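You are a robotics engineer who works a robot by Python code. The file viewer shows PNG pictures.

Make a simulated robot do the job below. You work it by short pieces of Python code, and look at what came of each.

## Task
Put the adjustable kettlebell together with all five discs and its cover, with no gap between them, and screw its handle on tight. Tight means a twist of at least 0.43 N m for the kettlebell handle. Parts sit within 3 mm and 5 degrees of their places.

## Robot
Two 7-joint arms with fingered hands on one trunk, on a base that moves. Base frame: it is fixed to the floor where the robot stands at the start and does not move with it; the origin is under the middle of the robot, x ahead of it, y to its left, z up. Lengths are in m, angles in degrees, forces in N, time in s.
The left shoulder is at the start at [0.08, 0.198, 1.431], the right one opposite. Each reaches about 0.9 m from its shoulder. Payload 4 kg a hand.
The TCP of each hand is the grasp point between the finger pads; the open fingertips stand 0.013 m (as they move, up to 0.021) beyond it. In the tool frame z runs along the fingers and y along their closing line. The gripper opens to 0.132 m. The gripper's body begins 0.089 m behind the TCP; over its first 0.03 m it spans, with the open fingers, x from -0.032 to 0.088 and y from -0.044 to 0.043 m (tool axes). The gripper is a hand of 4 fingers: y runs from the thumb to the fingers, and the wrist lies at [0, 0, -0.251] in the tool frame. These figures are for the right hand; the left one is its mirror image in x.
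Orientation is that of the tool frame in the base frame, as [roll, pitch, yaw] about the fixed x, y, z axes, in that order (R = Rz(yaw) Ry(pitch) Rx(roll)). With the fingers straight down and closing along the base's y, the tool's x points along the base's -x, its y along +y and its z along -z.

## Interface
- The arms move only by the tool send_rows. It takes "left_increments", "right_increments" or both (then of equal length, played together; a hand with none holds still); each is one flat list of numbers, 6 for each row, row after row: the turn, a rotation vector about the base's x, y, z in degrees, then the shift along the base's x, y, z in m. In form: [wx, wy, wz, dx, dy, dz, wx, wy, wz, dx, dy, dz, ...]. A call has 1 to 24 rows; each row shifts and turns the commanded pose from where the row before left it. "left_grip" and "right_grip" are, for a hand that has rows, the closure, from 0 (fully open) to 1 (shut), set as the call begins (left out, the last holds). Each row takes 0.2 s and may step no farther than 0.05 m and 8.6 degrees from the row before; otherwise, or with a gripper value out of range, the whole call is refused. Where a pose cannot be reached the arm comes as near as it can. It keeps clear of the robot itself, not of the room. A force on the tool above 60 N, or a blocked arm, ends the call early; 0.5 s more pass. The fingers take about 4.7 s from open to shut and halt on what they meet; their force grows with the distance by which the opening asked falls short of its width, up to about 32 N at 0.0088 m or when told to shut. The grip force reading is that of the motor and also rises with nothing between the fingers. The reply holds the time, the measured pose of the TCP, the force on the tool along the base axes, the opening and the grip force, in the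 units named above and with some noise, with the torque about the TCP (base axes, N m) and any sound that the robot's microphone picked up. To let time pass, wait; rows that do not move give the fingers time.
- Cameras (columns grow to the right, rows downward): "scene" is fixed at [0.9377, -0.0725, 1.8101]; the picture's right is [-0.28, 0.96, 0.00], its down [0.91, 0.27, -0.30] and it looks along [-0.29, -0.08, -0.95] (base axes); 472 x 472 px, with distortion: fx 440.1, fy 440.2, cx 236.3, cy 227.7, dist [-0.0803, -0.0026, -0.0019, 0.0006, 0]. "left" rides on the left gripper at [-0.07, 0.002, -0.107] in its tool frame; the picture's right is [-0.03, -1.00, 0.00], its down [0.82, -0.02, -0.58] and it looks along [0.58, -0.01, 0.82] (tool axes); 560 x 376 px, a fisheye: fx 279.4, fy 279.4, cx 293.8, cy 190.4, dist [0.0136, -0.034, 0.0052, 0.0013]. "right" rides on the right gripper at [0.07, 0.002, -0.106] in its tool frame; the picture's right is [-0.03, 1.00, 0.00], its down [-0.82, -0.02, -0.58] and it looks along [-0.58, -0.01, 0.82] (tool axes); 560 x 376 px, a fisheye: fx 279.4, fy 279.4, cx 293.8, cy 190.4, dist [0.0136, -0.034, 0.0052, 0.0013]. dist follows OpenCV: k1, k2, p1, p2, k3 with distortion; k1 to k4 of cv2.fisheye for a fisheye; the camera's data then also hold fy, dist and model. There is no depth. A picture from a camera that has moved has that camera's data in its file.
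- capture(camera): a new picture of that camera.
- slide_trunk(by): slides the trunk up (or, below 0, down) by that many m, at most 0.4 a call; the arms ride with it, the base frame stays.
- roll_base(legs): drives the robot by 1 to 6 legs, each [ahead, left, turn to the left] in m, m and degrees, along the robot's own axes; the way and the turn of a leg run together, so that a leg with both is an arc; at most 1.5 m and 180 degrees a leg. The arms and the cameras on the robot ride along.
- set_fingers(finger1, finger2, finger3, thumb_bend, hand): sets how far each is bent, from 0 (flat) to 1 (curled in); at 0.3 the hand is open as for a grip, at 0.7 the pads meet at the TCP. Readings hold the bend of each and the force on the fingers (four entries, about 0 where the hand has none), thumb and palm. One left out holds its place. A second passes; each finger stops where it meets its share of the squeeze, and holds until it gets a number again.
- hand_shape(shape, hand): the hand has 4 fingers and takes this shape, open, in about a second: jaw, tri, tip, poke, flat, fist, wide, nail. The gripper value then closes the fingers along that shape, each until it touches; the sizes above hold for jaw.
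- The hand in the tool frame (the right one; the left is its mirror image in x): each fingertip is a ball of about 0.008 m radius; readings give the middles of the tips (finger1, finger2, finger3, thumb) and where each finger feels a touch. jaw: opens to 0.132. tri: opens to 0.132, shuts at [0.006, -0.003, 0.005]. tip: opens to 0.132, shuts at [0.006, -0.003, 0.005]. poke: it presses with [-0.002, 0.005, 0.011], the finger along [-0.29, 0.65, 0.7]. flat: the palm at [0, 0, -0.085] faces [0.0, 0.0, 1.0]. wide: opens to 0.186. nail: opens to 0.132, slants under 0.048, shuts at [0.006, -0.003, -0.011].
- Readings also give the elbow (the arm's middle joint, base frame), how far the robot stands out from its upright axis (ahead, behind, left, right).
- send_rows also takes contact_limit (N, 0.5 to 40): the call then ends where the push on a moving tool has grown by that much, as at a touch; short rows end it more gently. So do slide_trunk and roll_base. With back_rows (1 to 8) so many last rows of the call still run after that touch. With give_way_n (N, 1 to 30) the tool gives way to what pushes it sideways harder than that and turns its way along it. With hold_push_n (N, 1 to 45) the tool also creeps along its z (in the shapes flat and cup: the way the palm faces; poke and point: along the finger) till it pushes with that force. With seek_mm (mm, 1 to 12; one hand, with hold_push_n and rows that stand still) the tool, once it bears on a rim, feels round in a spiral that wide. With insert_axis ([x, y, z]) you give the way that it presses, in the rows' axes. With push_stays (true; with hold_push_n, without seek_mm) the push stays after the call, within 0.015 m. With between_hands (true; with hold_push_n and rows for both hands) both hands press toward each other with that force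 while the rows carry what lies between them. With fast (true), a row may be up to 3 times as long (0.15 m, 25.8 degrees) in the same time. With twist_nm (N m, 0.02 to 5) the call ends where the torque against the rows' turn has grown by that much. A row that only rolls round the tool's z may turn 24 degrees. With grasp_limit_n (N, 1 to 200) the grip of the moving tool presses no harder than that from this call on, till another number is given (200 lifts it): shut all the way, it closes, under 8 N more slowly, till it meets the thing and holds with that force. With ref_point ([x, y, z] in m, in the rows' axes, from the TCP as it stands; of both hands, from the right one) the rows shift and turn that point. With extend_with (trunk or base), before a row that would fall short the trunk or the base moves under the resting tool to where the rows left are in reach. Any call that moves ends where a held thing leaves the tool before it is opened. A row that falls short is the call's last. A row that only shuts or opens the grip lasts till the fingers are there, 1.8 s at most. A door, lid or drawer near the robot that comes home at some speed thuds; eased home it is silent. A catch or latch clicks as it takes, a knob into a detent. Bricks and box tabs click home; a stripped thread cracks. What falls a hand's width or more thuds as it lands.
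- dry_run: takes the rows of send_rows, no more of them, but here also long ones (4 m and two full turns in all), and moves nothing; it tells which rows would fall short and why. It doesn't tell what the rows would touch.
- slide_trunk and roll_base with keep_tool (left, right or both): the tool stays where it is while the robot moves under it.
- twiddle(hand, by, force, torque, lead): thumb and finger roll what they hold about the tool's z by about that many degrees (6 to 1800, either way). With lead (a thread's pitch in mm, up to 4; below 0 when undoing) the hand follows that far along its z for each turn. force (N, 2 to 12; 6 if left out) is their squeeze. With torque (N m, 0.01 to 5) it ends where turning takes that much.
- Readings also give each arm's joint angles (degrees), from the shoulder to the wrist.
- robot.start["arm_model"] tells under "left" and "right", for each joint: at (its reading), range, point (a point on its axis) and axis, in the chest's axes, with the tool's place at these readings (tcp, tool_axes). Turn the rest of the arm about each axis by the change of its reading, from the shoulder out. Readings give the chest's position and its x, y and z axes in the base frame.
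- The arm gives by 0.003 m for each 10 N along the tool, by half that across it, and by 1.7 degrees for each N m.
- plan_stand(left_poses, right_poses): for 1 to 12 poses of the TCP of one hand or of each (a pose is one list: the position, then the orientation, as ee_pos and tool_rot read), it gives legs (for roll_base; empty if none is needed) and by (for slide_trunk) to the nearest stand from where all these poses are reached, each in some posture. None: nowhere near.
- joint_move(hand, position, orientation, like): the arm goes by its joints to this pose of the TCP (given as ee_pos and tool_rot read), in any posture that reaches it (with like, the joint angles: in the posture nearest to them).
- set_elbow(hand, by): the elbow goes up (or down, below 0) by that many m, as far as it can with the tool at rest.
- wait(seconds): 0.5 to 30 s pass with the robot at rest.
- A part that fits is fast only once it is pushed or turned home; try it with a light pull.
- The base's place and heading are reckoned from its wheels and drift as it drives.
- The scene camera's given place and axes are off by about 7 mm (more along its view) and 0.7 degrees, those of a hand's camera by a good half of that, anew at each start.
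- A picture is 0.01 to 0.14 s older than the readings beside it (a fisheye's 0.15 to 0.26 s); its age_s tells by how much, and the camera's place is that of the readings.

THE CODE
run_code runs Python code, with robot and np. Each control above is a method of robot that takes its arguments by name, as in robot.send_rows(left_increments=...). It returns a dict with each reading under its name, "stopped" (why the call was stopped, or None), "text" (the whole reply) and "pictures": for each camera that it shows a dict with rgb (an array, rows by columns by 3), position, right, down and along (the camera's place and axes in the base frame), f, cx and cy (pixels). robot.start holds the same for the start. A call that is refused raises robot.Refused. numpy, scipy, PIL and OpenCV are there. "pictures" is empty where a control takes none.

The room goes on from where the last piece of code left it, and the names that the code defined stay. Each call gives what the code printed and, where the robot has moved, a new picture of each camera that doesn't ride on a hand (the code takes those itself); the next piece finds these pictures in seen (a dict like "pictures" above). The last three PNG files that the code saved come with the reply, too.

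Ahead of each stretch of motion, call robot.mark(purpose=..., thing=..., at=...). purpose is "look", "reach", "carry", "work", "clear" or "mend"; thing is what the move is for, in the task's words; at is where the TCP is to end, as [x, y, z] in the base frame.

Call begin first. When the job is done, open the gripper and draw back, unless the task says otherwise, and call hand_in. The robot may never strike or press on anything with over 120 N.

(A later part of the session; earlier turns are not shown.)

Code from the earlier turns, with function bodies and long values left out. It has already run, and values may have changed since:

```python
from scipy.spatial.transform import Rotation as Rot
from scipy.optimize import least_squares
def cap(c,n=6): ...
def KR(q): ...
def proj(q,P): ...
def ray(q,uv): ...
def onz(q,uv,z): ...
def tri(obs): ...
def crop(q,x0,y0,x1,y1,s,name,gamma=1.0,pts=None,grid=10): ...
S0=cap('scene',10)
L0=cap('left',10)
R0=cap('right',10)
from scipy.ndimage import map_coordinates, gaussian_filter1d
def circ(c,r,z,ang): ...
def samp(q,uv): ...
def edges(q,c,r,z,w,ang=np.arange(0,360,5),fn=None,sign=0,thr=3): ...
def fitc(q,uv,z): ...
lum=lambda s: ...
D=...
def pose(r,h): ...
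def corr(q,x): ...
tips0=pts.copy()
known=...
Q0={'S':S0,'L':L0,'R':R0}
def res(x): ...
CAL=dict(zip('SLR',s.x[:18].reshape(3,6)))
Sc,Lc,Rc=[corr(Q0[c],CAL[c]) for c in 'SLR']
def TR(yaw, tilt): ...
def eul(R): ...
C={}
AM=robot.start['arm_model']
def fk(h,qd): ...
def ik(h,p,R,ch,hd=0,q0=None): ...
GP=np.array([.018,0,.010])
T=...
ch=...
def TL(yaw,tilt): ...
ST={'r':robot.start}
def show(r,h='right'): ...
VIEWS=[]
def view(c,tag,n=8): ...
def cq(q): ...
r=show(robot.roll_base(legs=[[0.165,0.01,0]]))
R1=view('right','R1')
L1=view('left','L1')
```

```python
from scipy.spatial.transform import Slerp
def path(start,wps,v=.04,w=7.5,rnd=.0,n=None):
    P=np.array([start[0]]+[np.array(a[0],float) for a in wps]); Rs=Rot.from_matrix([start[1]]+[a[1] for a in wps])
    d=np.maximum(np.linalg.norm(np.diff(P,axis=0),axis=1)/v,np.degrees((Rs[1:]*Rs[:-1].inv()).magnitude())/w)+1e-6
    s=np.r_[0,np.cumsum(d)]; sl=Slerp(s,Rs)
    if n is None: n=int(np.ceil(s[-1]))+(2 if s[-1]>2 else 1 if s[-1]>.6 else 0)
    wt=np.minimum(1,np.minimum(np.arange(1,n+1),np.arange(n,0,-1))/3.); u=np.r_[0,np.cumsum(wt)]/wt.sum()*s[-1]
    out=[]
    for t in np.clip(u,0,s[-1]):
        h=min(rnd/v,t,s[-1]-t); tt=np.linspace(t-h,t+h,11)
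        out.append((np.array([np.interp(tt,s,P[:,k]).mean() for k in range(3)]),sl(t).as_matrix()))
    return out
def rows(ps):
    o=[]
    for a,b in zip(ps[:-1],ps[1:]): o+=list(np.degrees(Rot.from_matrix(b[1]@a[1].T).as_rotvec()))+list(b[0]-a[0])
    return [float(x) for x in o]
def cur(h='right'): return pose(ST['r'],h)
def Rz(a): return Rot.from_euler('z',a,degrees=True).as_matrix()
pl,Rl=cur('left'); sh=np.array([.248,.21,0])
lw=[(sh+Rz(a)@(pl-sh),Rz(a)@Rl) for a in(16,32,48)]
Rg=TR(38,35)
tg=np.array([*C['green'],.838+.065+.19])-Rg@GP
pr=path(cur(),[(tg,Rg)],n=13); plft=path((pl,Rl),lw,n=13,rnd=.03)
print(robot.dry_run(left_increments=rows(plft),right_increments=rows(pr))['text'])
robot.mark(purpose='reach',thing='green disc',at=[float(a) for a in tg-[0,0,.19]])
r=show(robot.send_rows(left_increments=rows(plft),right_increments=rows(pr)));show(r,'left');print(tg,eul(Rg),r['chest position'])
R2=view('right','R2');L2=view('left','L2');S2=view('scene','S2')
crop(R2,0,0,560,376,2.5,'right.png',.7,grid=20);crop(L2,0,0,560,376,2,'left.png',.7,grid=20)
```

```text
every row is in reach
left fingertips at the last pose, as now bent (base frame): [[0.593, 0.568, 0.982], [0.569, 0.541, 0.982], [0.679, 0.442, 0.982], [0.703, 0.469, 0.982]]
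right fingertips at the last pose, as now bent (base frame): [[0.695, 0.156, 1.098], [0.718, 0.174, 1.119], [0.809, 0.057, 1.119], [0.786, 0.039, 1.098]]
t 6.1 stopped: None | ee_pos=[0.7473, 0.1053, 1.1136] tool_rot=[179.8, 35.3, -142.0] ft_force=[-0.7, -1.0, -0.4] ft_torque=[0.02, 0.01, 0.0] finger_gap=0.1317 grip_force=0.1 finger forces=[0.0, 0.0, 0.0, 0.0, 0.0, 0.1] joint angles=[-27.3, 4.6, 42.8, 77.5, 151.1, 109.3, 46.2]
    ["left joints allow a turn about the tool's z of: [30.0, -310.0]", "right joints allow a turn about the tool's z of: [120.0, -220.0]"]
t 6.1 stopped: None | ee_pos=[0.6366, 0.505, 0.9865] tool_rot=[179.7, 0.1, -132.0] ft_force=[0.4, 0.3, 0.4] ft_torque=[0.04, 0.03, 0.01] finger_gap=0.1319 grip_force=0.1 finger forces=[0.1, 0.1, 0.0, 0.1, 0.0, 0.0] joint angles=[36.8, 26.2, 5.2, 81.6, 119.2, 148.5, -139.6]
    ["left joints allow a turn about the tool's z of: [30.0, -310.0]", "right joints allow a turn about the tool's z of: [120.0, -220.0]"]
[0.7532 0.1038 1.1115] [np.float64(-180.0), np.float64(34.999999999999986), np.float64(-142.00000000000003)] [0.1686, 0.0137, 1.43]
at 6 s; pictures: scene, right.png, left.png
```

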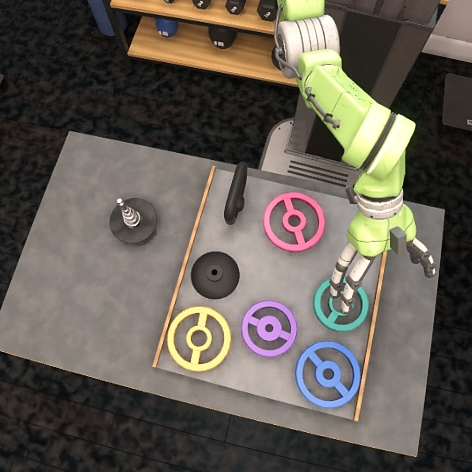

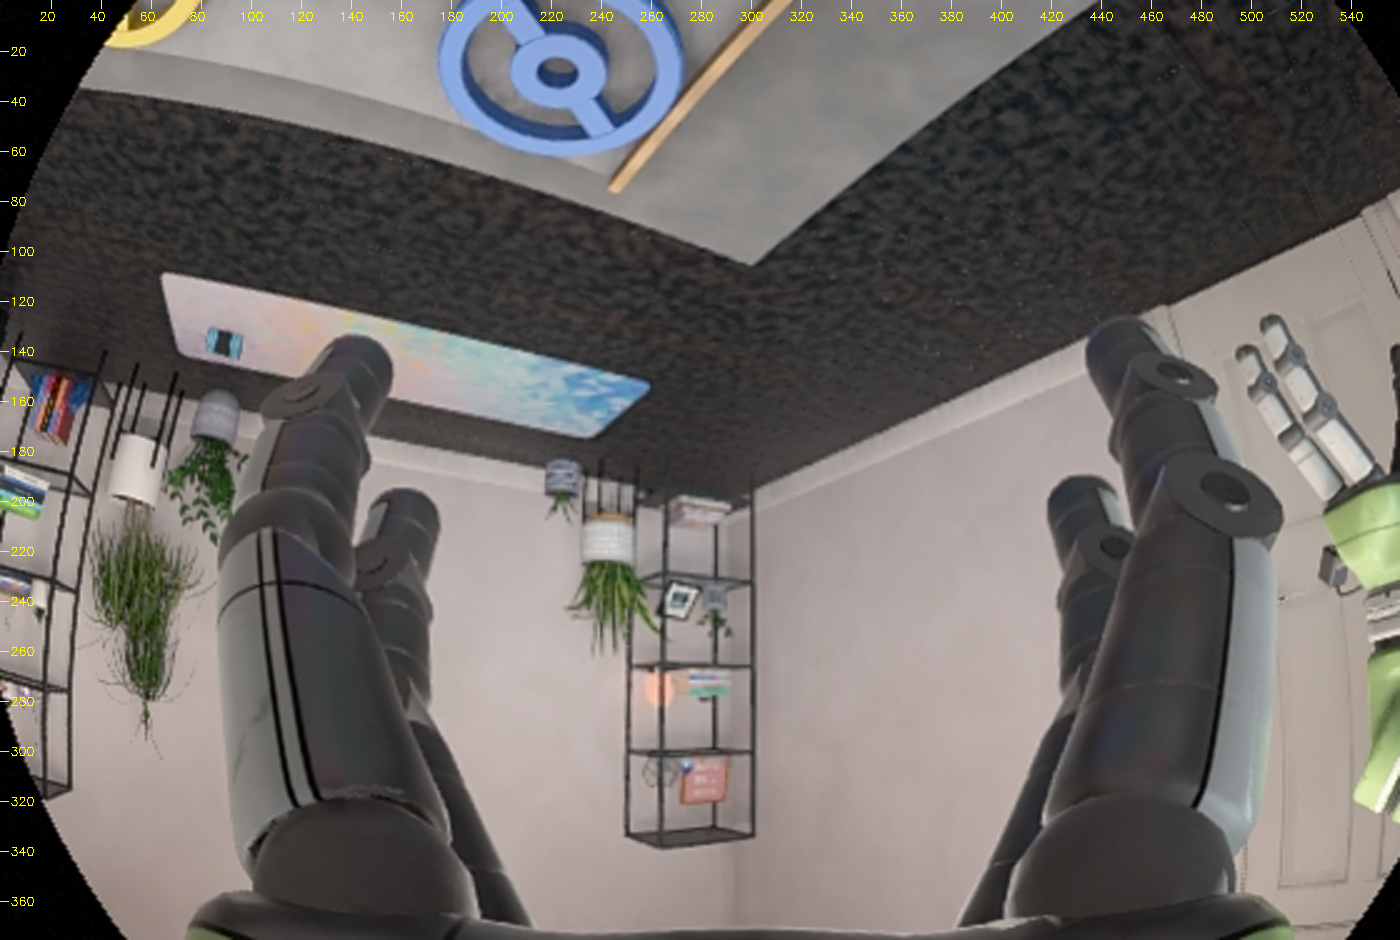

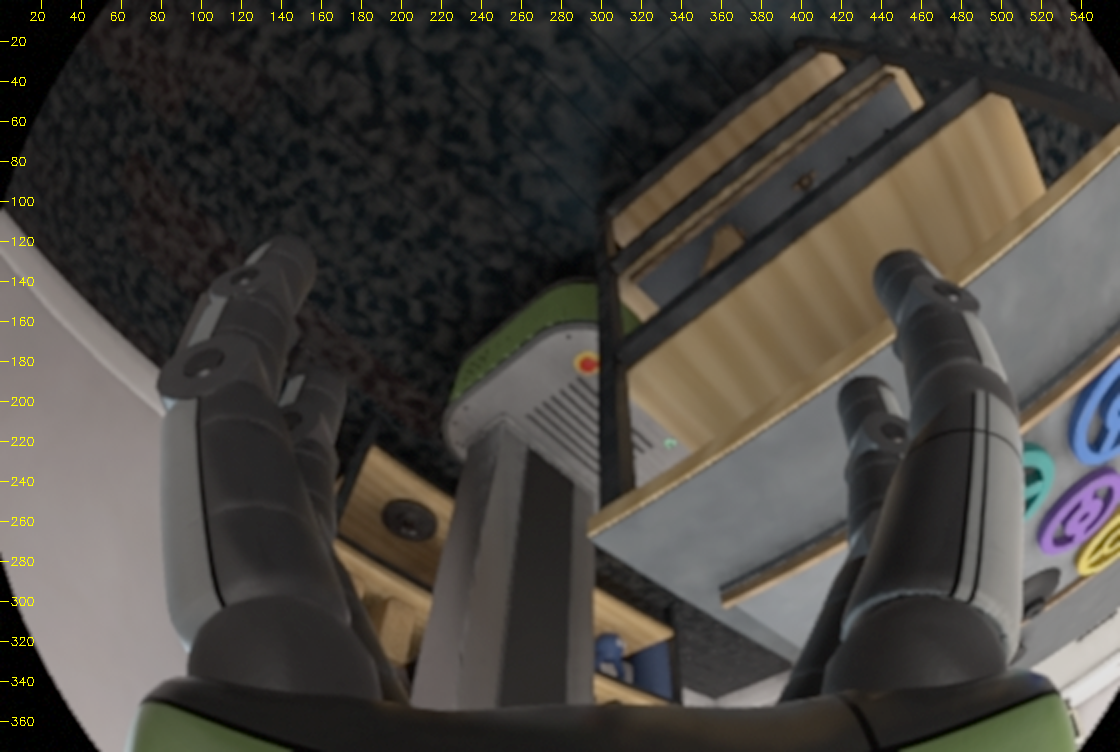

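```python
r=show(robot.slide_trunk(by=-0.19));show(r,'left');print(r['chest position'],r['chest axes'])
x=robot.capture(camera='right');print(x.keys())
def view(c,tag,n=8):
    rs=[robot.capture(camera=c) for i in range(n+1)][1:]
    qs=[a['pictures'][c] for a in rs]
    q=dict(qs[-1]); q['f32']=np.mean([a['rgb'].astype(np.float32) for a in qs],0)
    q['rgb']=np.clip(q['f32']+.5,0,255).astype(np.uint8)
    for k in('position','right','down','along'): q[k]=np.mean([a[k] for a in qs],0)
    if 'right_ee_pos' in rs[-1]: ST['r']=rs[-1]
    q['cam']=c; q['tag']=tag; q['st']={k:v for k,v in ST['r'].items() if k!='pictures'}; VIEWS.append(q); return q
R3=view('right','R3');S3=view('scene','S3')
for i in range(4):
    x=robot.capture(camera='right');print(x['text'][:80],x.get('right_ee_pos'),x.get('right_ft_force'),x['pictures']['right']['position'],x['pictures']['right']['along'])
print(R1['position'])
crop(R3,0,0,560,376,2.5,'right.png',.7,pts=proj(cq(R3),np.r_[circ(C['green'],.0587,.8455,np.arange(0,360,5)),circ(C['green'],.0209,.8455,np.arange(0,360,10)),circ(C['blue'],.0544,.8455,np.arange(0,360,10))]),grid=20)
```

```text
t 8.9 stopped: None | ee_pos=[0.747, 0.1047, 0.9244] tool_rot=[179.8, 35.3, -142.0] ft_force=[-0.2, -0.5, 0.0] ft_torque=[0.03, -0.01, -0.01] finger_gap=0.1317 grip_force=0.1 finger forces=[0.0, 0.0, 0.0, 0.0, 0.0, 0.0] joint angles=[-27.3, 4.7, 42.6, 77.5, 151.1, 109.2, 46.2]
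t 8.9 stopped: None | ee_pos=[0.6352, 0.5035, 0.7977] tool_rot=[179.8, 0.1, -132.0] ft_force=[-0.7, 0.7, 0.0] ft_torque=[0.0, -0.01, -0.02] finger_gap=0.1319 grip_force=0.1 finger forces=[0.0, 0.0, 0.1, 0.0, 0.0, 0.0] joint angles=[36.9, 27.8, 1.9, 83.3, 119.2, 148.5, -139.7]
[0.1696, 0.014, 1.2422] [[1.0, 0.0023, -0.0022], [-0.0023, 1.0, -0.0013], [0.0021, 0.0013, 1.0]]
dict_keys(['stopped', 'text', 'taken', 'pictures'])
taken None None [0.652  0.0324 0.9715] [ 0.7514  0.5708 -0.3309]
taken None None [0.652  0.0324 0.9715] [ 0.7514  0.5708 -0.3309]
taken None None [0.652  0.0324 0.9715] [ 0.7514  0.5708 -0.3309]
taken None None [0.652  0.0324 0.9715] [ 0.7514  0.5708 -0.3309]
[ 0.4773 -0.245   1.1458]
at 9 s; pictures: scene, right.png
```

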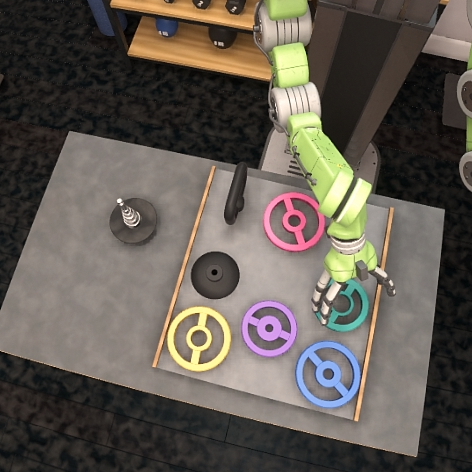

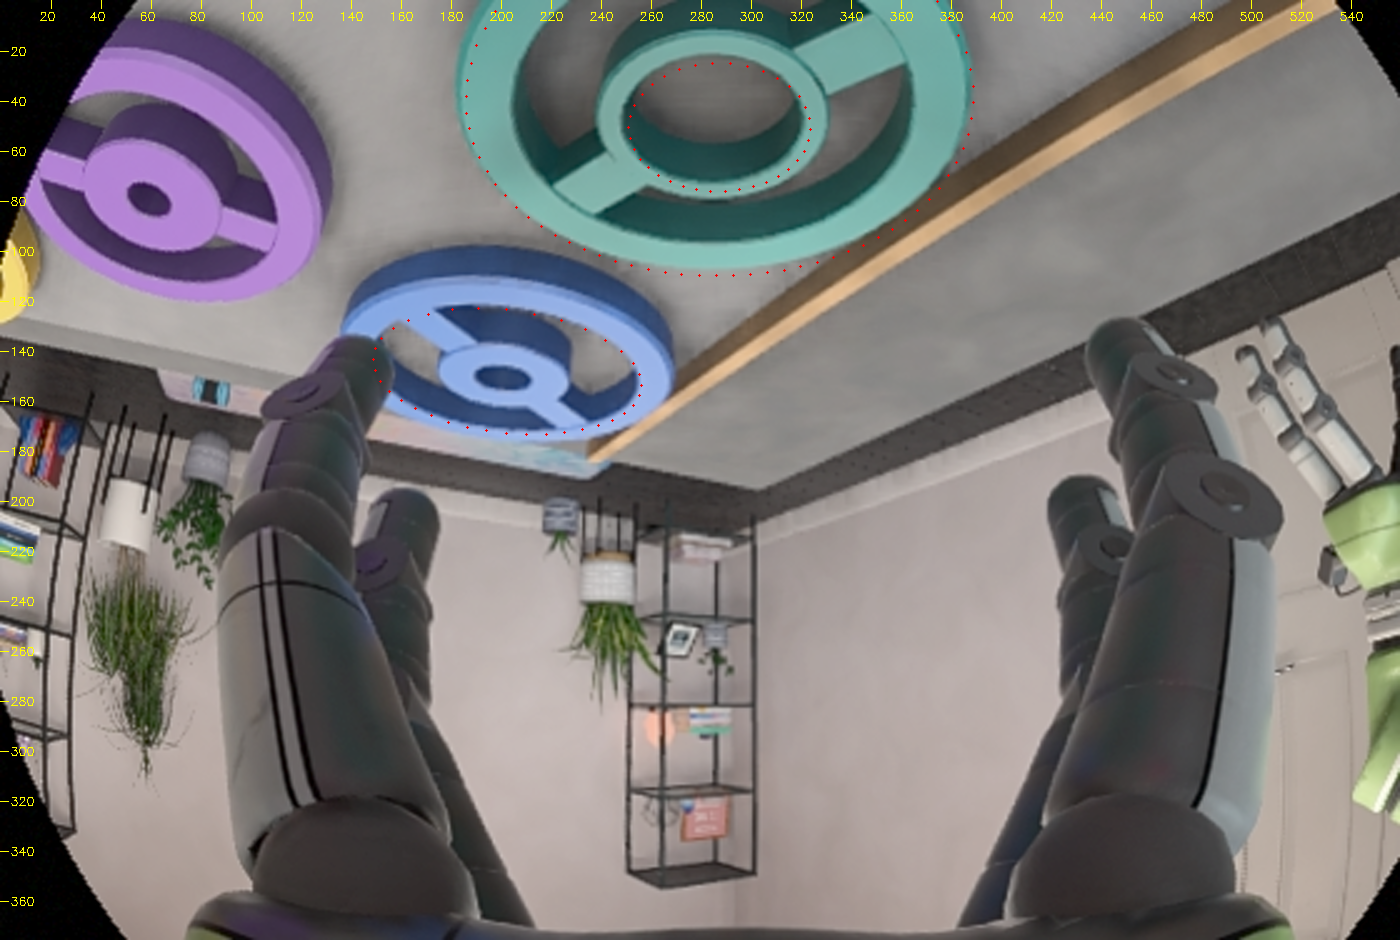

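```python
COL={'green':(110,200,180),'yellow':(240,220,120),'pink':(245,140,195),'blue':(125,160,235),'purple':(195,140,230)}
def chroma(s): return s-s.mean(-1,keepdims=True)
def cedges(q,cen,r,sign,col=None,wpx=3.,nrm=None,step=6,thr=4,angs=None,fn=None):
    ang=np.arange(0,360,step) if angs is None else np.array(angs); Rn=np.eye(3) if nrm is None else nrm
    def ring(rr,da=0): return proj(q,cen+circ([0,0],rr,0,ang+da)@Rn.T)
    if (cen-q['position'])@q['along']<0: return np.zeros((0,2))
    u=ring(r); t=ring(r,1)-ring(r,-1); n=np.c_[t[:,1],-t[:,0]]; n/=np.linalg.norm(n,axis=1)[:,None]
    n*=np.sign(((ring(r+.001)-u)*n).sum(1))[:,None]
    ts=np.arange(-wpx-2,wpx+2.01,.1); H,W=q['rgb'].shape[:2]; out=[]
    if col is not None: cc=chroma(np.array(col,float)); cc/=np.linalg.norm(cc)
    for a,b in zip(u,n):
        uv=a+ts[:,None]*b
        if uv.min()<0 or uv[:,0].max()>W-1 or uv[:,1].max()>H-1: continue
        s=samp(q,uv)
        f=(s.mean(1) if fn is None else fn(s)) if col is None else chroma(s)@cc+.6*s.mean(1)
        g=gaussian_filter1d(f,6,order=1,mode='nearest')*10; g=abs(g) if sign==0 else g*sign
        i=20+np.argmax(g[20:-20])
        if i<=20 or i>=len(g)-21 or g[i]<thr: continue
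        if col is not None:
            top=s[i+15*sign]; ch=chroma(top)
            if ch@cc<.15*top.mean() or ch@cc<.9*np.linalg.norm(ch): continue
        out.append(uv[i])
    return np.array(out).reshape(-1,2)
def cres(q,uv,cen,r,Rn=None):
    # pixel distance of edge points from a projected circle
    Rn=np.eye(3) if Rn is None else Rn
    v=ray(q,uv)@Rn; o=(q['position']-cen)@Rn
    P=o+v*(-o[2]/v[:,2])[:,None]; a=np.degrees(np.arctan2(P[:,1],P[:,0]))
    u=proj(q,cen+circ([0,0],r,0,a)@Rn.T); t=proj(q,cen+circ([0,0],r,0,a+.5)@Rn.T)-u; t/=np.linalg.norm(t,axis=1)[:,None]
    d=uv-u; return d[:,0]*t[:,1]-d[:,1]*t[:,0]
DN=list(D)
G={'zt':np.array([.8455]),'rh':np.array([.0266]),'drift':np.zeros(3)}
for k,ri,rw in zip(DN,(.0209,.0178,.0148,.0119,.0087),(.0463,.054,.057,.0544,.0464)): G[k]=np.r_[C[k],ri,rw]
for c in'SLR': G['cal'+c]=CAL[c].copy()
S0['tag']='S0';L0['tag']='L0';R0['tag']='R0'
BV=[(q,DN) for q in(S0,L0,R0,L1,R1,R2,R3)]
def vq(q,G):
    c=q['cam'][0].upper(); o=corr(q,G['cal'+c])
    if c!='S':
        if 'v'+q['tag'] in G: o=corr(o,G['v'+q['tag']])
        if q['tag'] in('L0','R0'):
            R=Rz(G['drift'][2]); o['position']=R@o['position']+np.r_[G['drift'][:2],0]*1e-3
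            for k in('right','down','along'): o[k]=R@o[k]
    return o
def BA(G,wpx,extra=None):
    for q,_ in BV:
        if q['cam']!='scene': G.setdefault('v'+q['tag'],np.zeros(6))
    OB=[]
    for q,ds in BV:
        o=vq(q,G); L=[]
        for k in ds:
            cen=np.r_[G[k][:2],G['zt']]
            for j,(r,sg) in enumerate([(G[k][2],1),(G['rh'][0],-1),(G[k][3],1)]):
                e=cedges(o,cen,r,sg,COL[k],wpx if q['cam']!='scene' else 1.5,step=10)
                if len(e)>5: L.append((k,j,e))
        OB.append((q,L))
    ks=list(G); sz=np.cumsum([0]+[len(G[k]) for k in ks])
    un=lambda x:{k:x[a:b] for k,a,b in zip(ks,sz[:-1],sz[1:])}
    def f(x,rep=False):
        g=un(x); r=[g['calS']/[5,5,9,.5,.5,.5],g['calL']/[2.5,2.5,4,.3,.3,.3],g['calR']/[2.5,2.5,4,.3,.3,.3],g['drift']/[3,3,.2]]
        for c,i,uv in known:
            P=tips0[i]
            if c=='S': P=Rz(g['drift'][2])@P+np.r_[g['drift'][:2],0]*1e-3
            r.append((proj(corr(Q0[c],g['cal'+c]),P)[0]-uv)/(1 if c=='S' else 2))
        for q,L in OB:
            o=vq(q,g)
            if q['cam']!='scene': r.append(g['v'+q['tag']]/[.8,.8,.8,.1,.1,.1])
            al=[]
            for k,j,e in L:
                d=cres(o,e,np.r_[g[k][:2],g['zt']],[g[k][2],g['rh'][0],g[k][3]][j]); al.append(d)
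                r.append(np.sign(d)*np.sqrt(np.log1p((d/.4)**2))*.6)
            if rep and al: al=np.concatenate(al); print(q['tag'],len(al),np.median(abs(al)).round(2),g.get('v'+q['tag'],np.zeros(1)).round(2))
        if extra: r+=extra(g)
        return np.concatenate(r)
    s=least_squares(f,np.concatenate([G[k] for k in ks]),x_scale='jac',max_nfev=12); f(s.x,True)
    return un(s.x)
import time;t0=time.time()
G=BA(G,4);G=BA(G,1.8);print(time.time()-t0)
for k in G:
    if k[0]!='v':print(k,G[k])
```

```text
S0 504 0.09 [0.]
L0 98 0.12 [-0.12 -0.56  0.16  0.03 -0.02 -0.03]
R0 237 0.16 [ 0.39 -0.32  0.13  0.05  0.04 -0.05]
L1 191 0.14 [ 0.54 -0.02 -0.13  0.   -0.01  0.  ]
R1 273 0.12 [-0.24  0.37 -0.61 -0.13 -0.07 -0.02]
R2 96 0.08 [ 0.66 -0.28 -0.19  0.03  0.06  0.05]
R3 266 0.18 [ 0.11  0.38  0.62 -0.01  0.02  0.03]
S0 503 0.1 [0.]
L0 97 0.1 [-0.1  -0.6   0.18  0.03 -0.02 -0.03]
R0 230 0.12 [ 0.39 -0.3   0.09  0.05  0.05 -0.05]
L1 194 0.12 [ 0.58 -0.04 -0.08 -0.   -0.01  0.  ]
R1 272 0.11 [-0.3   0.39 -0.6  -0.14 -0.07 -0.02]
R2 99 0.1 [ 0.68 -0.27 -0.19  0.03  0.06  0.05]
R3 295 0.17 [0.18 0.43 0.68 0.01 0.01 0.04]
49.308029651641846
zt [0.844]
rh [0.0269]
drift [ 0.9118 -0.6635  0.0518]
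green [0.7462 0.0974 0.0207 0.0461]
yellow [ 0.9024 -0.1783  0.017   0.0535]
pink [ 0.5905 -0.0475  0.0143  0.0568]
blue [0.8984 0.1033 0.0115 0.0541]
purple [ 0.8405 -0.04    0.0084  0.046 ]
calS [-2.4509 -0.4432  9.7156  0.2536 -0.4135  0.433 ]
calL [ 0.2297  3.8248  2.0541 -0.0301 -0.4769  0.0266]
calR [-1.3287 -2.2403  2.399  -0.2687 -0.013  -0.0888]
at 9 s; pictures: none, as the robot has not moved
```

```python
for c in'SLR': CAL[c]=G['cal'+c].copy()
o=vq(R3,G); zt=G['zt'][0]
def fitz(o,c,r,z0,angs,wpx=5,sign=0,fn=None):
    e=cedges(o,np.r_[c,z0],r,sign,None,wpx,angs=angs,thr=1.5,fn=fn)
    s=least_squares(lambda z:cres(o,e,np.r_[c,z],r),[z0],loss='cauchy',f_scale=.4); return s.x[0].round(4),len(e)
sat=lambda s:np.linalg.norm(chroma(s),axis=1)
print('green hole bottom',fitz(o,G['green'][:2],.0207,.829,np.arange(0,80,5),fn=sat))
print('purple hub bottom',fitz(o,G['purple'][:2],.0269,.829,np.arange(120,200,5),fn=sat))
print('blue rim bottom',fitz(o,G['blue'][:2],.0541,.829,np.arange(-50,-15,3),fn=sat))
A=np.arange(0,360,4)
crop(R3,170,0,400,130,6,'right.png',.7,pts=proj(o,np.r_[circ(G['green'],.0587,zt-.002,A),circ(G['green'],.0207,zt,A),circ(G['green'],.0207,zt-.016,A)]))
crop(R3,0,0,280,190,5,'s.png',.7,pts=proj(o,np.r_[circ(G['purple'],.0585,zt-.002,A),circ(G['purple'],.0585,zt-.016,A),circ(G['blue'],.0666,zt-.002,A),circ(G['blue'],.0666,zt-.016,A)]))
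```

```text
green hole bottom (np.float64(0.8292), 16)
purple hub bottom (np.float64(0.828), 16)
blue rim bottom (np.float64(0.8291), 12)
at 9 s; pictures: right.png, s.png
```

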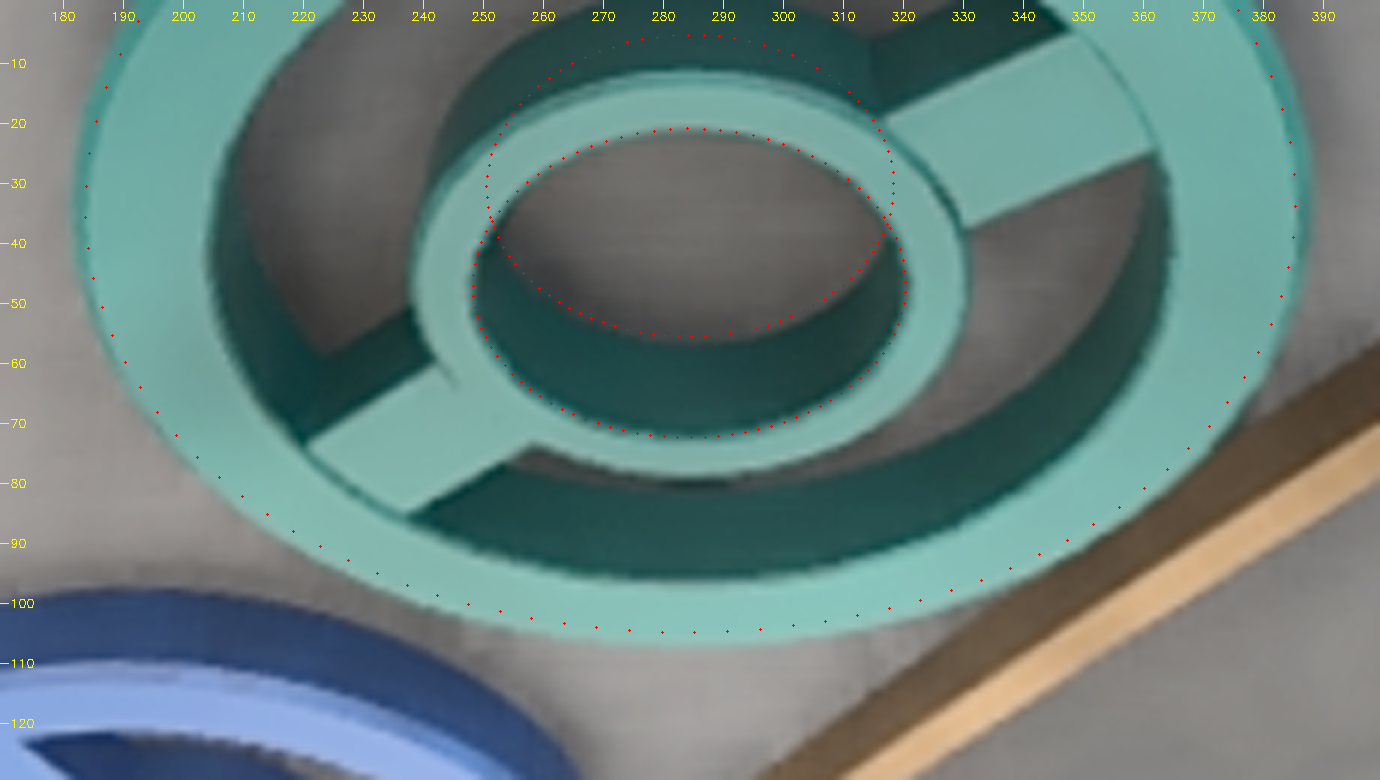

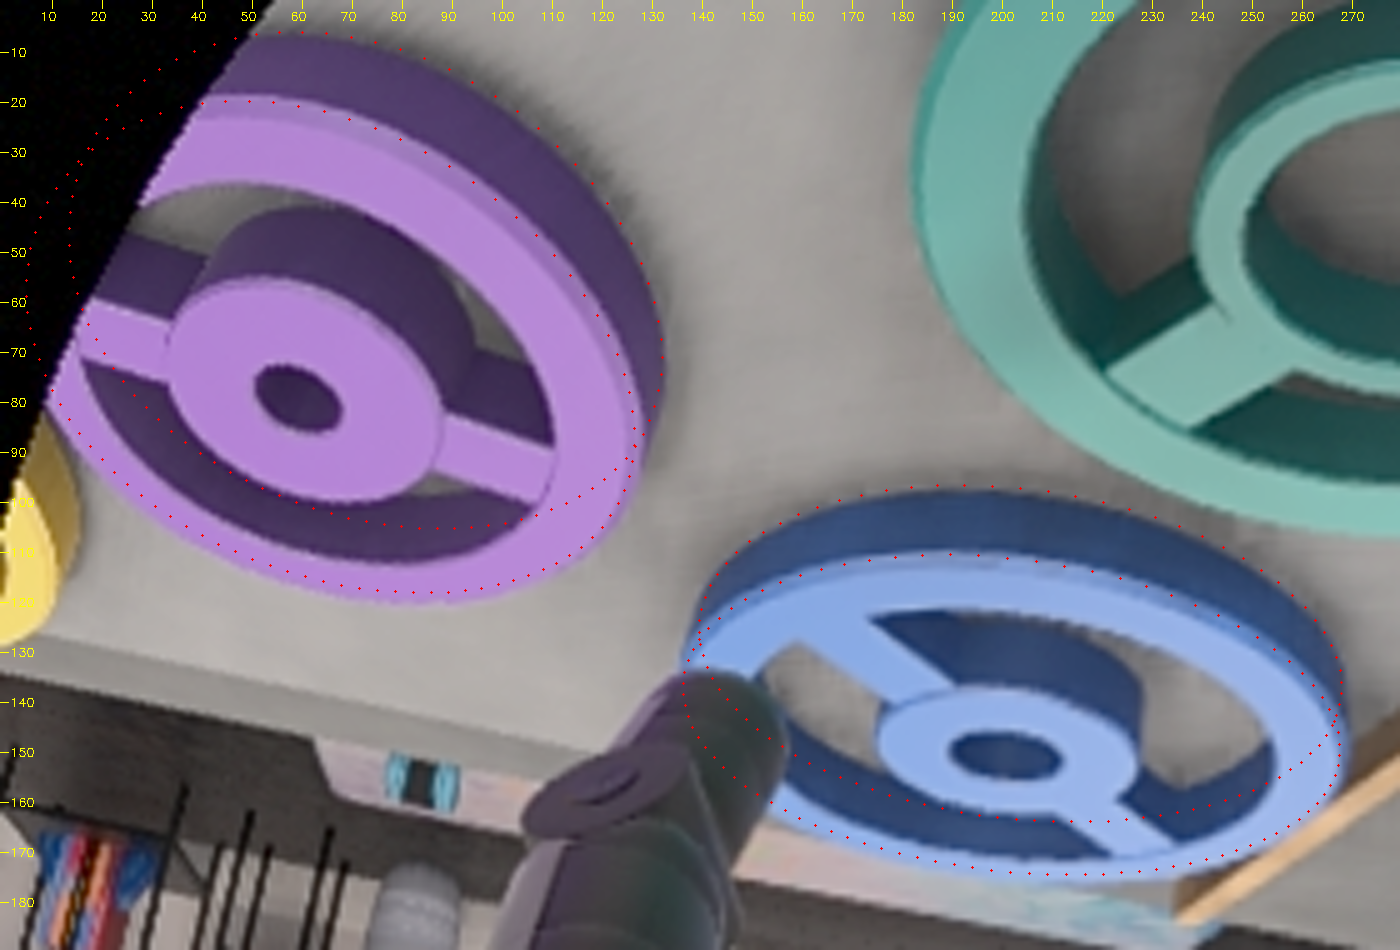

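```python
def tipz(y): return .005+np.sqrt(.072**2-(y-.041)**2)-np.sqrt(.072**2-.033**2)
def gp(r): return np.array([.0177,0,tipz(r+.008)])
def mark(p,t,at): robot.mark(purpose=p,thing=t,at=[float(a) for a in at])
def go(wps,h='right',v=.04,w=7.5,rnd=0.,n=None,grip=None,still=0,**kw):
    rw=rows(path(cur(h),wps,v,w,rnd,n))+[0.]*6*still
    a={h+'_increments':rw}
    if grip is not None: a[h+'_grip']=float(grip)
    r=show(robot.send_rows(**a,**kw),h); print('   err mm',((cur(h)[0]-wps[-1][0])*1000).round(1)); return r
def tipsw(h='right'):
    p,R=cur(h); return p+np.array(ST['r'][h+'_fingertips'])@R.T
def fitdisc(q,k,cen,level=False,w0=5):
    o=cq(q); x=np.r_[cen,0,0]
    RN=lambda x:Rot.from_rotvec(np.radians([x[3],x[4],0])).as_matrix()
    for w in(w0,3,2):
        L=[(r,cedges(o,x[:3],r,sg,COL[k],w,RN(x),step=4)) for r,sg in[(G[k][2],1),(G['rh'][0],-1),(G[k][3],1)]]
        L=[(r,e) for r,e in L if len(e)>3]
        f=lambda x:np.concatenate([cres(o,e,x[:3],r,RN(x))*(.3 if r==G['rh'][0] else 1) for r,e in L]+[x[3:]*(30 if level else .01)])
        s=least_squares(f,x,loss='soft_l1',f_scale=.3,x_scale=[.001]*3+[1,1]); x=s.x
    print(' disc',k,x[:3],'tilt',x[3:].round(2),[len(e) for r,e in L],np.median(abs(s.fun)).round(2))
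    q['ov']=proj(o,np.concatenate([x[:3]+circ([0,0],r,0,np.arange(0,360,6))@RN(x).T for r,e in L]))
    return x
tg=np.r_[G['green'][:2],.8385]-Rg@gp(.060)
mark('reach','green disc',tg)
r=go([(tg+[0,0,.025],Rg),(tg,Rg)],v=.016,rnd=.01)
print(tipsw())
R4=view('right','R4'); x=fitdisc(R4,'green',np.r_[G['green'][:2],zt])
crop(R4,0,0,560,376,2.5,'right.png',.7,pts=R4['ov'],grid=20)
```

```text
t 11.2 stopped: None | ee_pos=[0.7548, 0.1053, 0.8536] tool_rot=[-179.6, 35.0, -141.7] ft_force=[-1.1, 0.4, -0.1] ft_torque=[0.02, 0.02, -0.03] finger_gap=0.1317 grip_force=0.1 finger forces=[0.1, 0.0, 0.1, 0.1, 0.0, 0.1] joint angles=[-27.2, 4.6, 34.8, 75.3, 157.0, 95.8, 50.9]
    ["right joints allow a turn about the tool's z of: [120.0, -220.0]"]
   err mm [ 0.7  1.7 -1.4]
[[0.7005 0.1563 0.8386]
 [0.7229 0.174  0.8593]
 [0.8147 0.0578 0.8603]
 [0.7907 0.0401 0.84  ]]
 disc green [0.7457 0.0984 0.8456] tilt [-0.54 -0.11] [90, 65, 87] 0.24
at 11 s; pictures: scene, right.png
```

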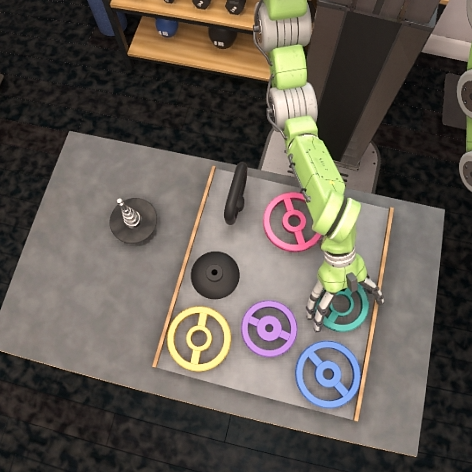

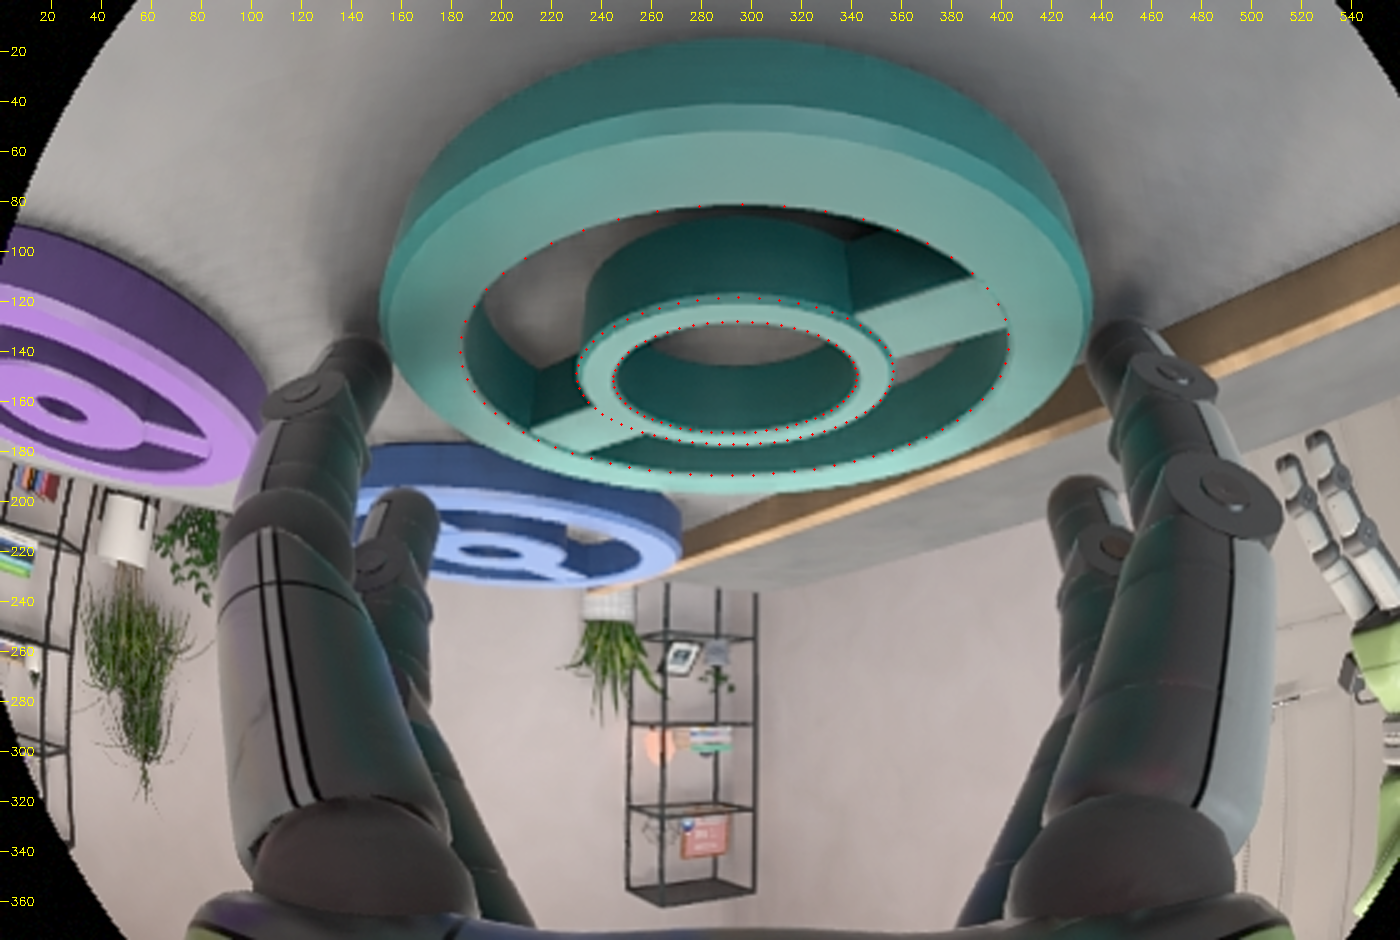

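```python
def grip(g,h='right',n=1,**kw):
    r=show(robot.send_rows(**{h+'_increments':[0.]*6*n,h+'_grip':float(g)},**kw),h); print(r[h+'_fingertips'],r[h+'_bend']); return r
r=grip(.18,n=2)
print(tipsw())
R5=view('right','R5'); x=fitdisc(R5,'green',x[:3])
crop(R5,0,0,560,376,2.5,'right.png',.7,pts=R5['ov'],grid=20)
```

```text
t 13.2 stopped: None | ee_pos=[0.7546, 0.1046, 0.8536] tool_rot=[-179.6, 35.0, -141.7] ft_force=[-0.4, 0.3, -2.4] ft_torque=[0.03, -0.07, 0.01] finger_gap=0.0914 grip_force=0.8 finger forces=[9.2, 0.0, 0.0, 0.0, 9.4, 0.0] joint angles=[-27.1, 4.4, 34.8, 75.5, 157.1, 95.8, 50.8]
    ['left_mean force: [-0.08, 0.08, -0.17]', 'right_mean force: [-0.13, -0.3, -0.02]', 'right_touch: [[0.0176, 0.0611, 0.0033], -, -, [0.0194, -0.0568, 0.0003]]', "right joints allow a turn about the tool's z of: [120.0, -220.0]"]
[[0.0184, 0.066, 0.0036], [-0.0178, 0.0481, 0.0063], [-0.0182, -0.0486, 0.0056], [0.0193, -0.0619, 0.0039]] [0.35, 0.46, 0.46, 0.41]
[[0.7037 0.1485 0.8397]
 [0.7392 0.1537 0.8584]
 [0.7988 0.0775 0.8597]
 [0.7821 0.0474 0.8397]]
 disc green [0.7429 0.098  0.8466] tilt [0.31 0.27] [90, 76, 86] 0.24
at 13 s; pictures: scene, right.png
```

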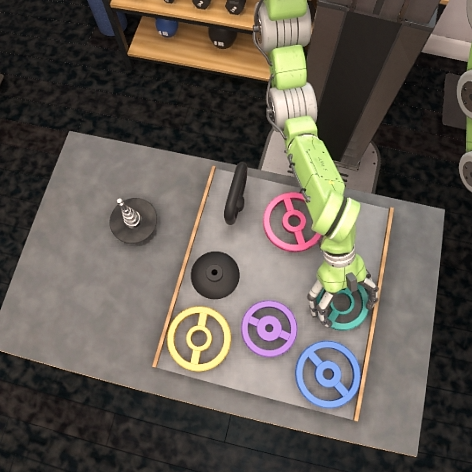

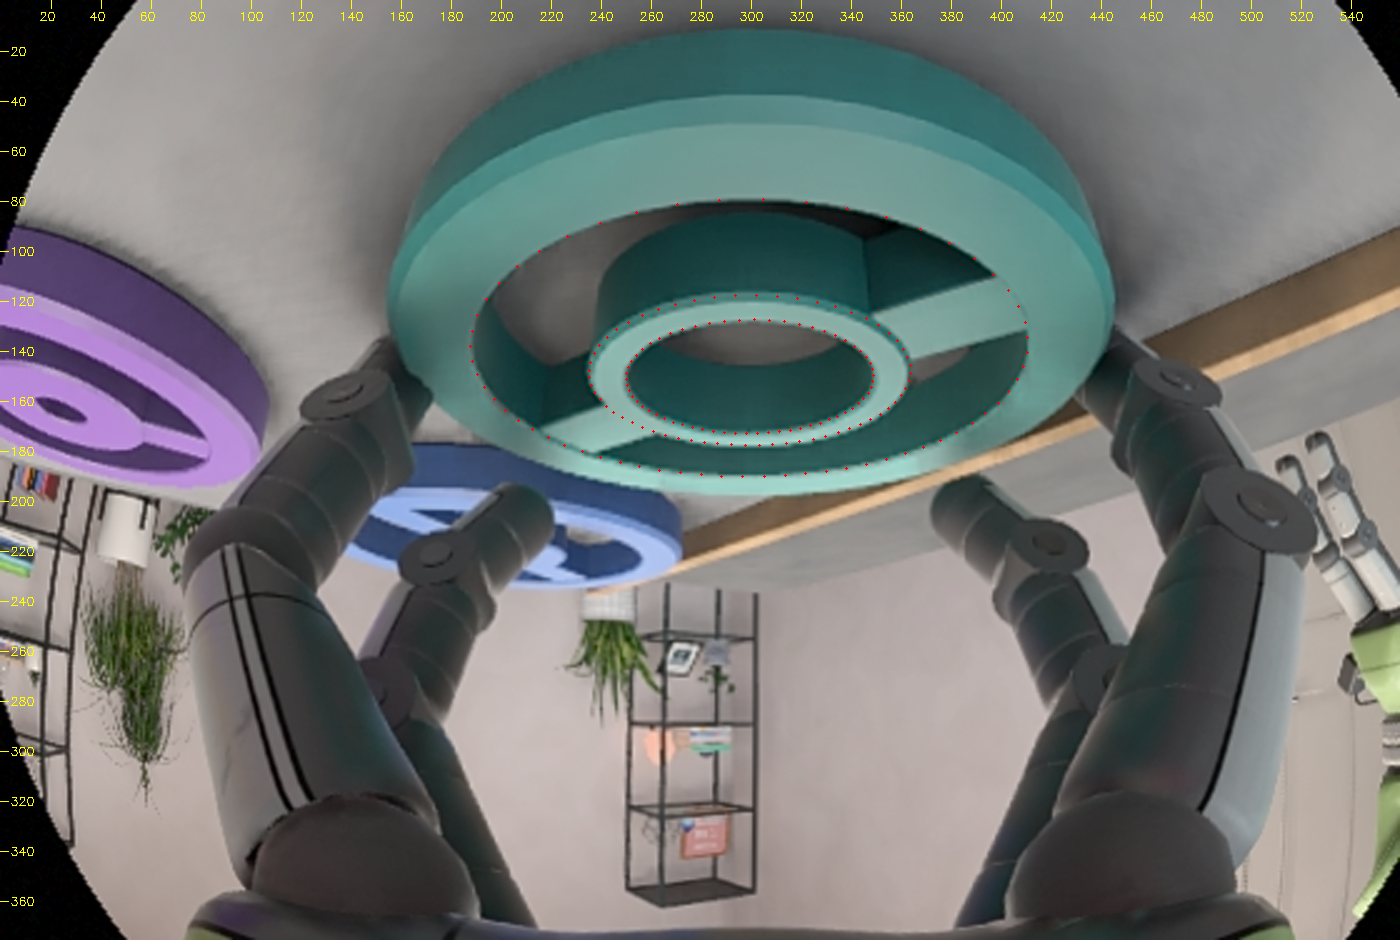

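```python
def inhand(x,h='right'):
    p,R=cur(h); n=Rot.from_rotvec(np.radians([x[3],x[4],0])).apply([0,0,1]); return R.T@(x[:3]-p),R.T@n
IH=inhand(x);print(IH)
mark('carry','green disc',[.70,-.407,.87])
p,R=cur(); r=go([(p+[0,0,.02],R)],v=.008,still=2); print(r['right_fingertips'])
p,R=cur()
R6=view('right','R6'); x=fitdisc(R6,'green',p+R@IH[0]); IH=inhand(x);print(IH)
crop(R6,0,0,560,376,2.5,'right.png',.7,pts=R6['ov'],grid=20)
```

```text
(array([ 0.0149,  0.0021, -0.0019]), array([-0.5739, -0.0129, -0.8189]))
t 15.6 stopped: None | ee_pos=[0.7538, 0.1036, 0.874] tool_rot=[-179.8, 34.7, -141.7] ft_force=[0.6, 0.0, -6.8] ft_torque=[0.06, -0.1, 0.02] finger_gap=0.0954 grip_force=0.8 finger forces=[8.3, 0.0, 0.0, 0.0, 8.4, 0.0] joint angles=[-27.0, 5.0, 36.9, 75.7, 155.2, 100.2, 49.3]
    ['left_mean force: [0.28, -0.11, -0.16]', 'right_mean force: [-0.27, 0.14, -6.38]', 'right_touch: [[0.0178, 0.0614, 0.0037], -, -, [0.0193, -0.0574, 0.0016]]', "right joints allow a turn about the tool's z of: [120.0, -220.0]"]
   err mm [-0.8 -1.   0.4]
[[0.0177, 0.0662, 0.0034], [-0.0173, 0.0505, 0.0048], [-0.0178, -0.0512, 0.0057], [0.0193, -0.0619, 0.0039]]
 disc green [0.7431 0.0975 0.8654] tilt [-0.18  1.24] [90, 65, 86] 0.23
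(array([0.0149, 0.0018, 0.0002]), array([-0.5847, -0.0138, -0.8111]))
at 16 s; pictures: scene, right.png
```

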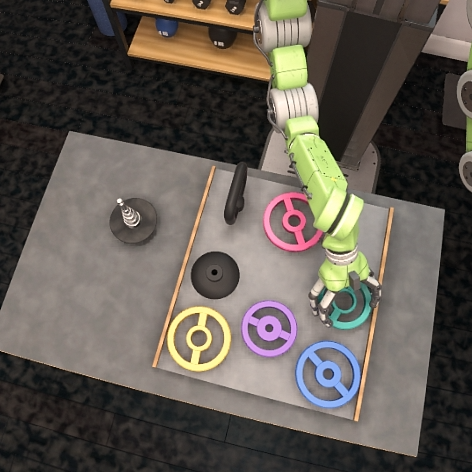

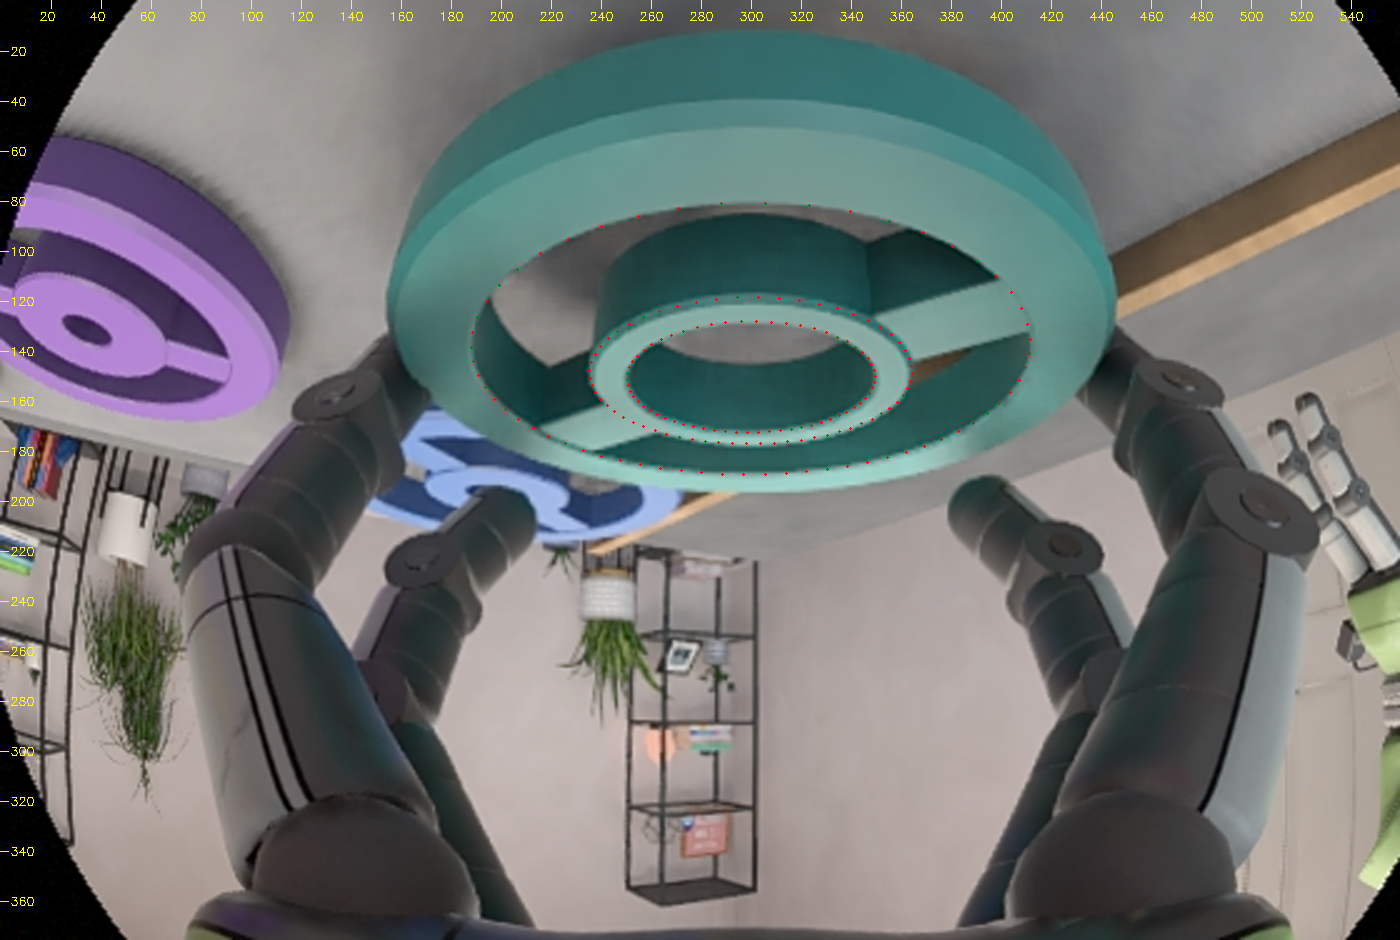

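```python
Ts=[]
for q in[v for v in VIEWS if v['cam']=='right']:
    p,R=pose(q['st'],'right'); Ts.append((R.T@(q['position']-p),R.T@KR(q)[1]))
print(np.array([a[0] for a in Ts]))
CT=(np.array([.07,.002,-.1062]),Rot.from_matrix([a[1] for a in Ts]).mean().as_matrix());print(CT[1].T)
def toolof(q):
    R=KR(q)[1]@CT[1].T; return q['position']-R@CT[0],R
def inhand(x,q):
    p,R=toolof(q); n=Rot.from_rotvec(np.radians([x[3],x[4],0])).apply([0,0,1]); return R.T@(x[:3]-p),R.T@n
print(inhand(x,R6))
IH=inhand(x,R6)
Sc=vq(S0,G)
PTOP,e=tri([(Sc,(118.8,200.2)),(vq(R0,G),(202.3,323.6))]);print(PTOP,e)
L=[(o,cedges(o,np.array([.6895,-.4065,.8356]),.056,1,None,3,thr=2)) for o in(Sc,vq(R0,G),vq(R1,G))]
s=least_squares(lambda x:np.concatenate([cres(o,e,x[:3],x[3]) for o,e in L]),[.6895,-.4065,.8356,.056],loss='cauchy',f_scale=.3,x_scale=.001);print('base',s.x)
Rp=TR(-8,35)
def tcp_for(c,R): return np.array(c)-R@IH[0]
wps=[(tcp_for([.735,.06,.975],TR(32,35)),TR(32,35)),(tcp_for([.725,-.08,1.01],TR(20,35)),TR(20,35)),(tcp_for([.695,-.36,1.01],TR(-5,35)),TR(-5,35)),(tcp_for([*PTOP[:2],.988],Rp),Rp)]
ps=path(cur(),wps,v=.033,rnd=.04);print(len(ps)); print(robot.dry_run(right_increments=rows(ps))['text'])
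r=go(wps,v=.033,rnd=.04,grip=.24); print(r['right_fingertips'])
R7=view('right','R7');S7=view('scene','S7');p,R=toolof(R7); x=fitdisc(R7,'green',p+R@IH[0]); IH=inhand(x,R7);print(IH)
crop(R7,0,0,560,376,2.5,'right.png',.7,pts=np.r_[R7['ov'],proj(cq(R7),PTOP)],grid=20)
crop(S7,60,130,190,260,9,'s.png',.7)
```

```text
[[ 0.0712  0.0019 -0.1071]
 [ 0.0691  0.0019 -0.107 ]
 [ 0.0702  0.0019 -0.1074]
 [ 0.0696  0.003  -0.1086]
 [ 0.0699  0.0025 -0.1089]
 [ 0.0697  0.0022 -0.1066]]
[[-0.0254  0.9997  0.0005]
 [-0.8154 -0.0204 -0.5785]
 [-0.5783 -0.0151  0.8157]]
(array([0.0152, 0.0018, 0.0005]), array([-0.5846, -0.0136, -0.8112]))
[ 0.6884 -0.4072  0.9561] [array([0.9, 0.5]), array([-1.3,  0.2])]
base [ 0.6901 -0.406   0.8376  0.0565]
22
every row is in reach
right fingertips at the last pose, as now bent (base frame): [[0.698, -0.341, 0.985], [0.726, -0.361, 1.004], [0.711, -0.462, 1.004], [0.679, -0.469, 0.983]]
t 20.6 stopped: None | ee_pos=[0.7001, -0.4087, 0.9959] tool_rot=[179.9, 35.0, 171.7] ft_force=[-0.1, 0.3, -0.2] ft_torque=[-0.03, 0.0, 0.0] finger_gap=0.1011 grip_force=0.2 finger forces=[0.0, 0.1, 0.0, 0.1, 0.0, 0.1] joint angles=[33.5, -6.1, 59.0, 84.9, 146.1, 132.5, 24.3]
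    ["right joints allow a turn about the tool's z of: [160.0, -200.0]"]
   err mm [-0.1  2.  -1.2]
[[0.0181, 0.0571, 0.0052], [-0.018, 0.0585, 0.0056], [-0.0181, -0.0582, 0.0058], [0.0181, -0.0569, 0.005]]
 disc green [ 0.6881 -0.4065  0.9875] tilt [0. 0.] [] 0.0
Traceback (most recent call last):
  File "code17", line 22, in <module>
    R7=view('right','R7');S7=view('scene','S7');p,R=toolof(R7); x=fitdisc(R7,'green',p+R@IH[0]); IH=inhand(x,R7);print(IH)
                                                                  ~~~~~~~^^^^^^^^^^^^^^^^^^^^^^
  File "code14", line 21, in fitdisc
    q['ov']=proj(o,np.concatenate([x[:3]+circ([0,0],r,0,np.arange(0,360,6))@RN(x).T for r,e in L]))
                   ~~~~~~~~~~~~~~^^^^^^^^^^^^^^^^^^^^^^^^^^^^^^^^^^^^^^^^^^^^^^^^^^^^^^^^^^^^^^^^^
ValueError: need at least one array to concatenate
at 21 s; pictures: scene
```

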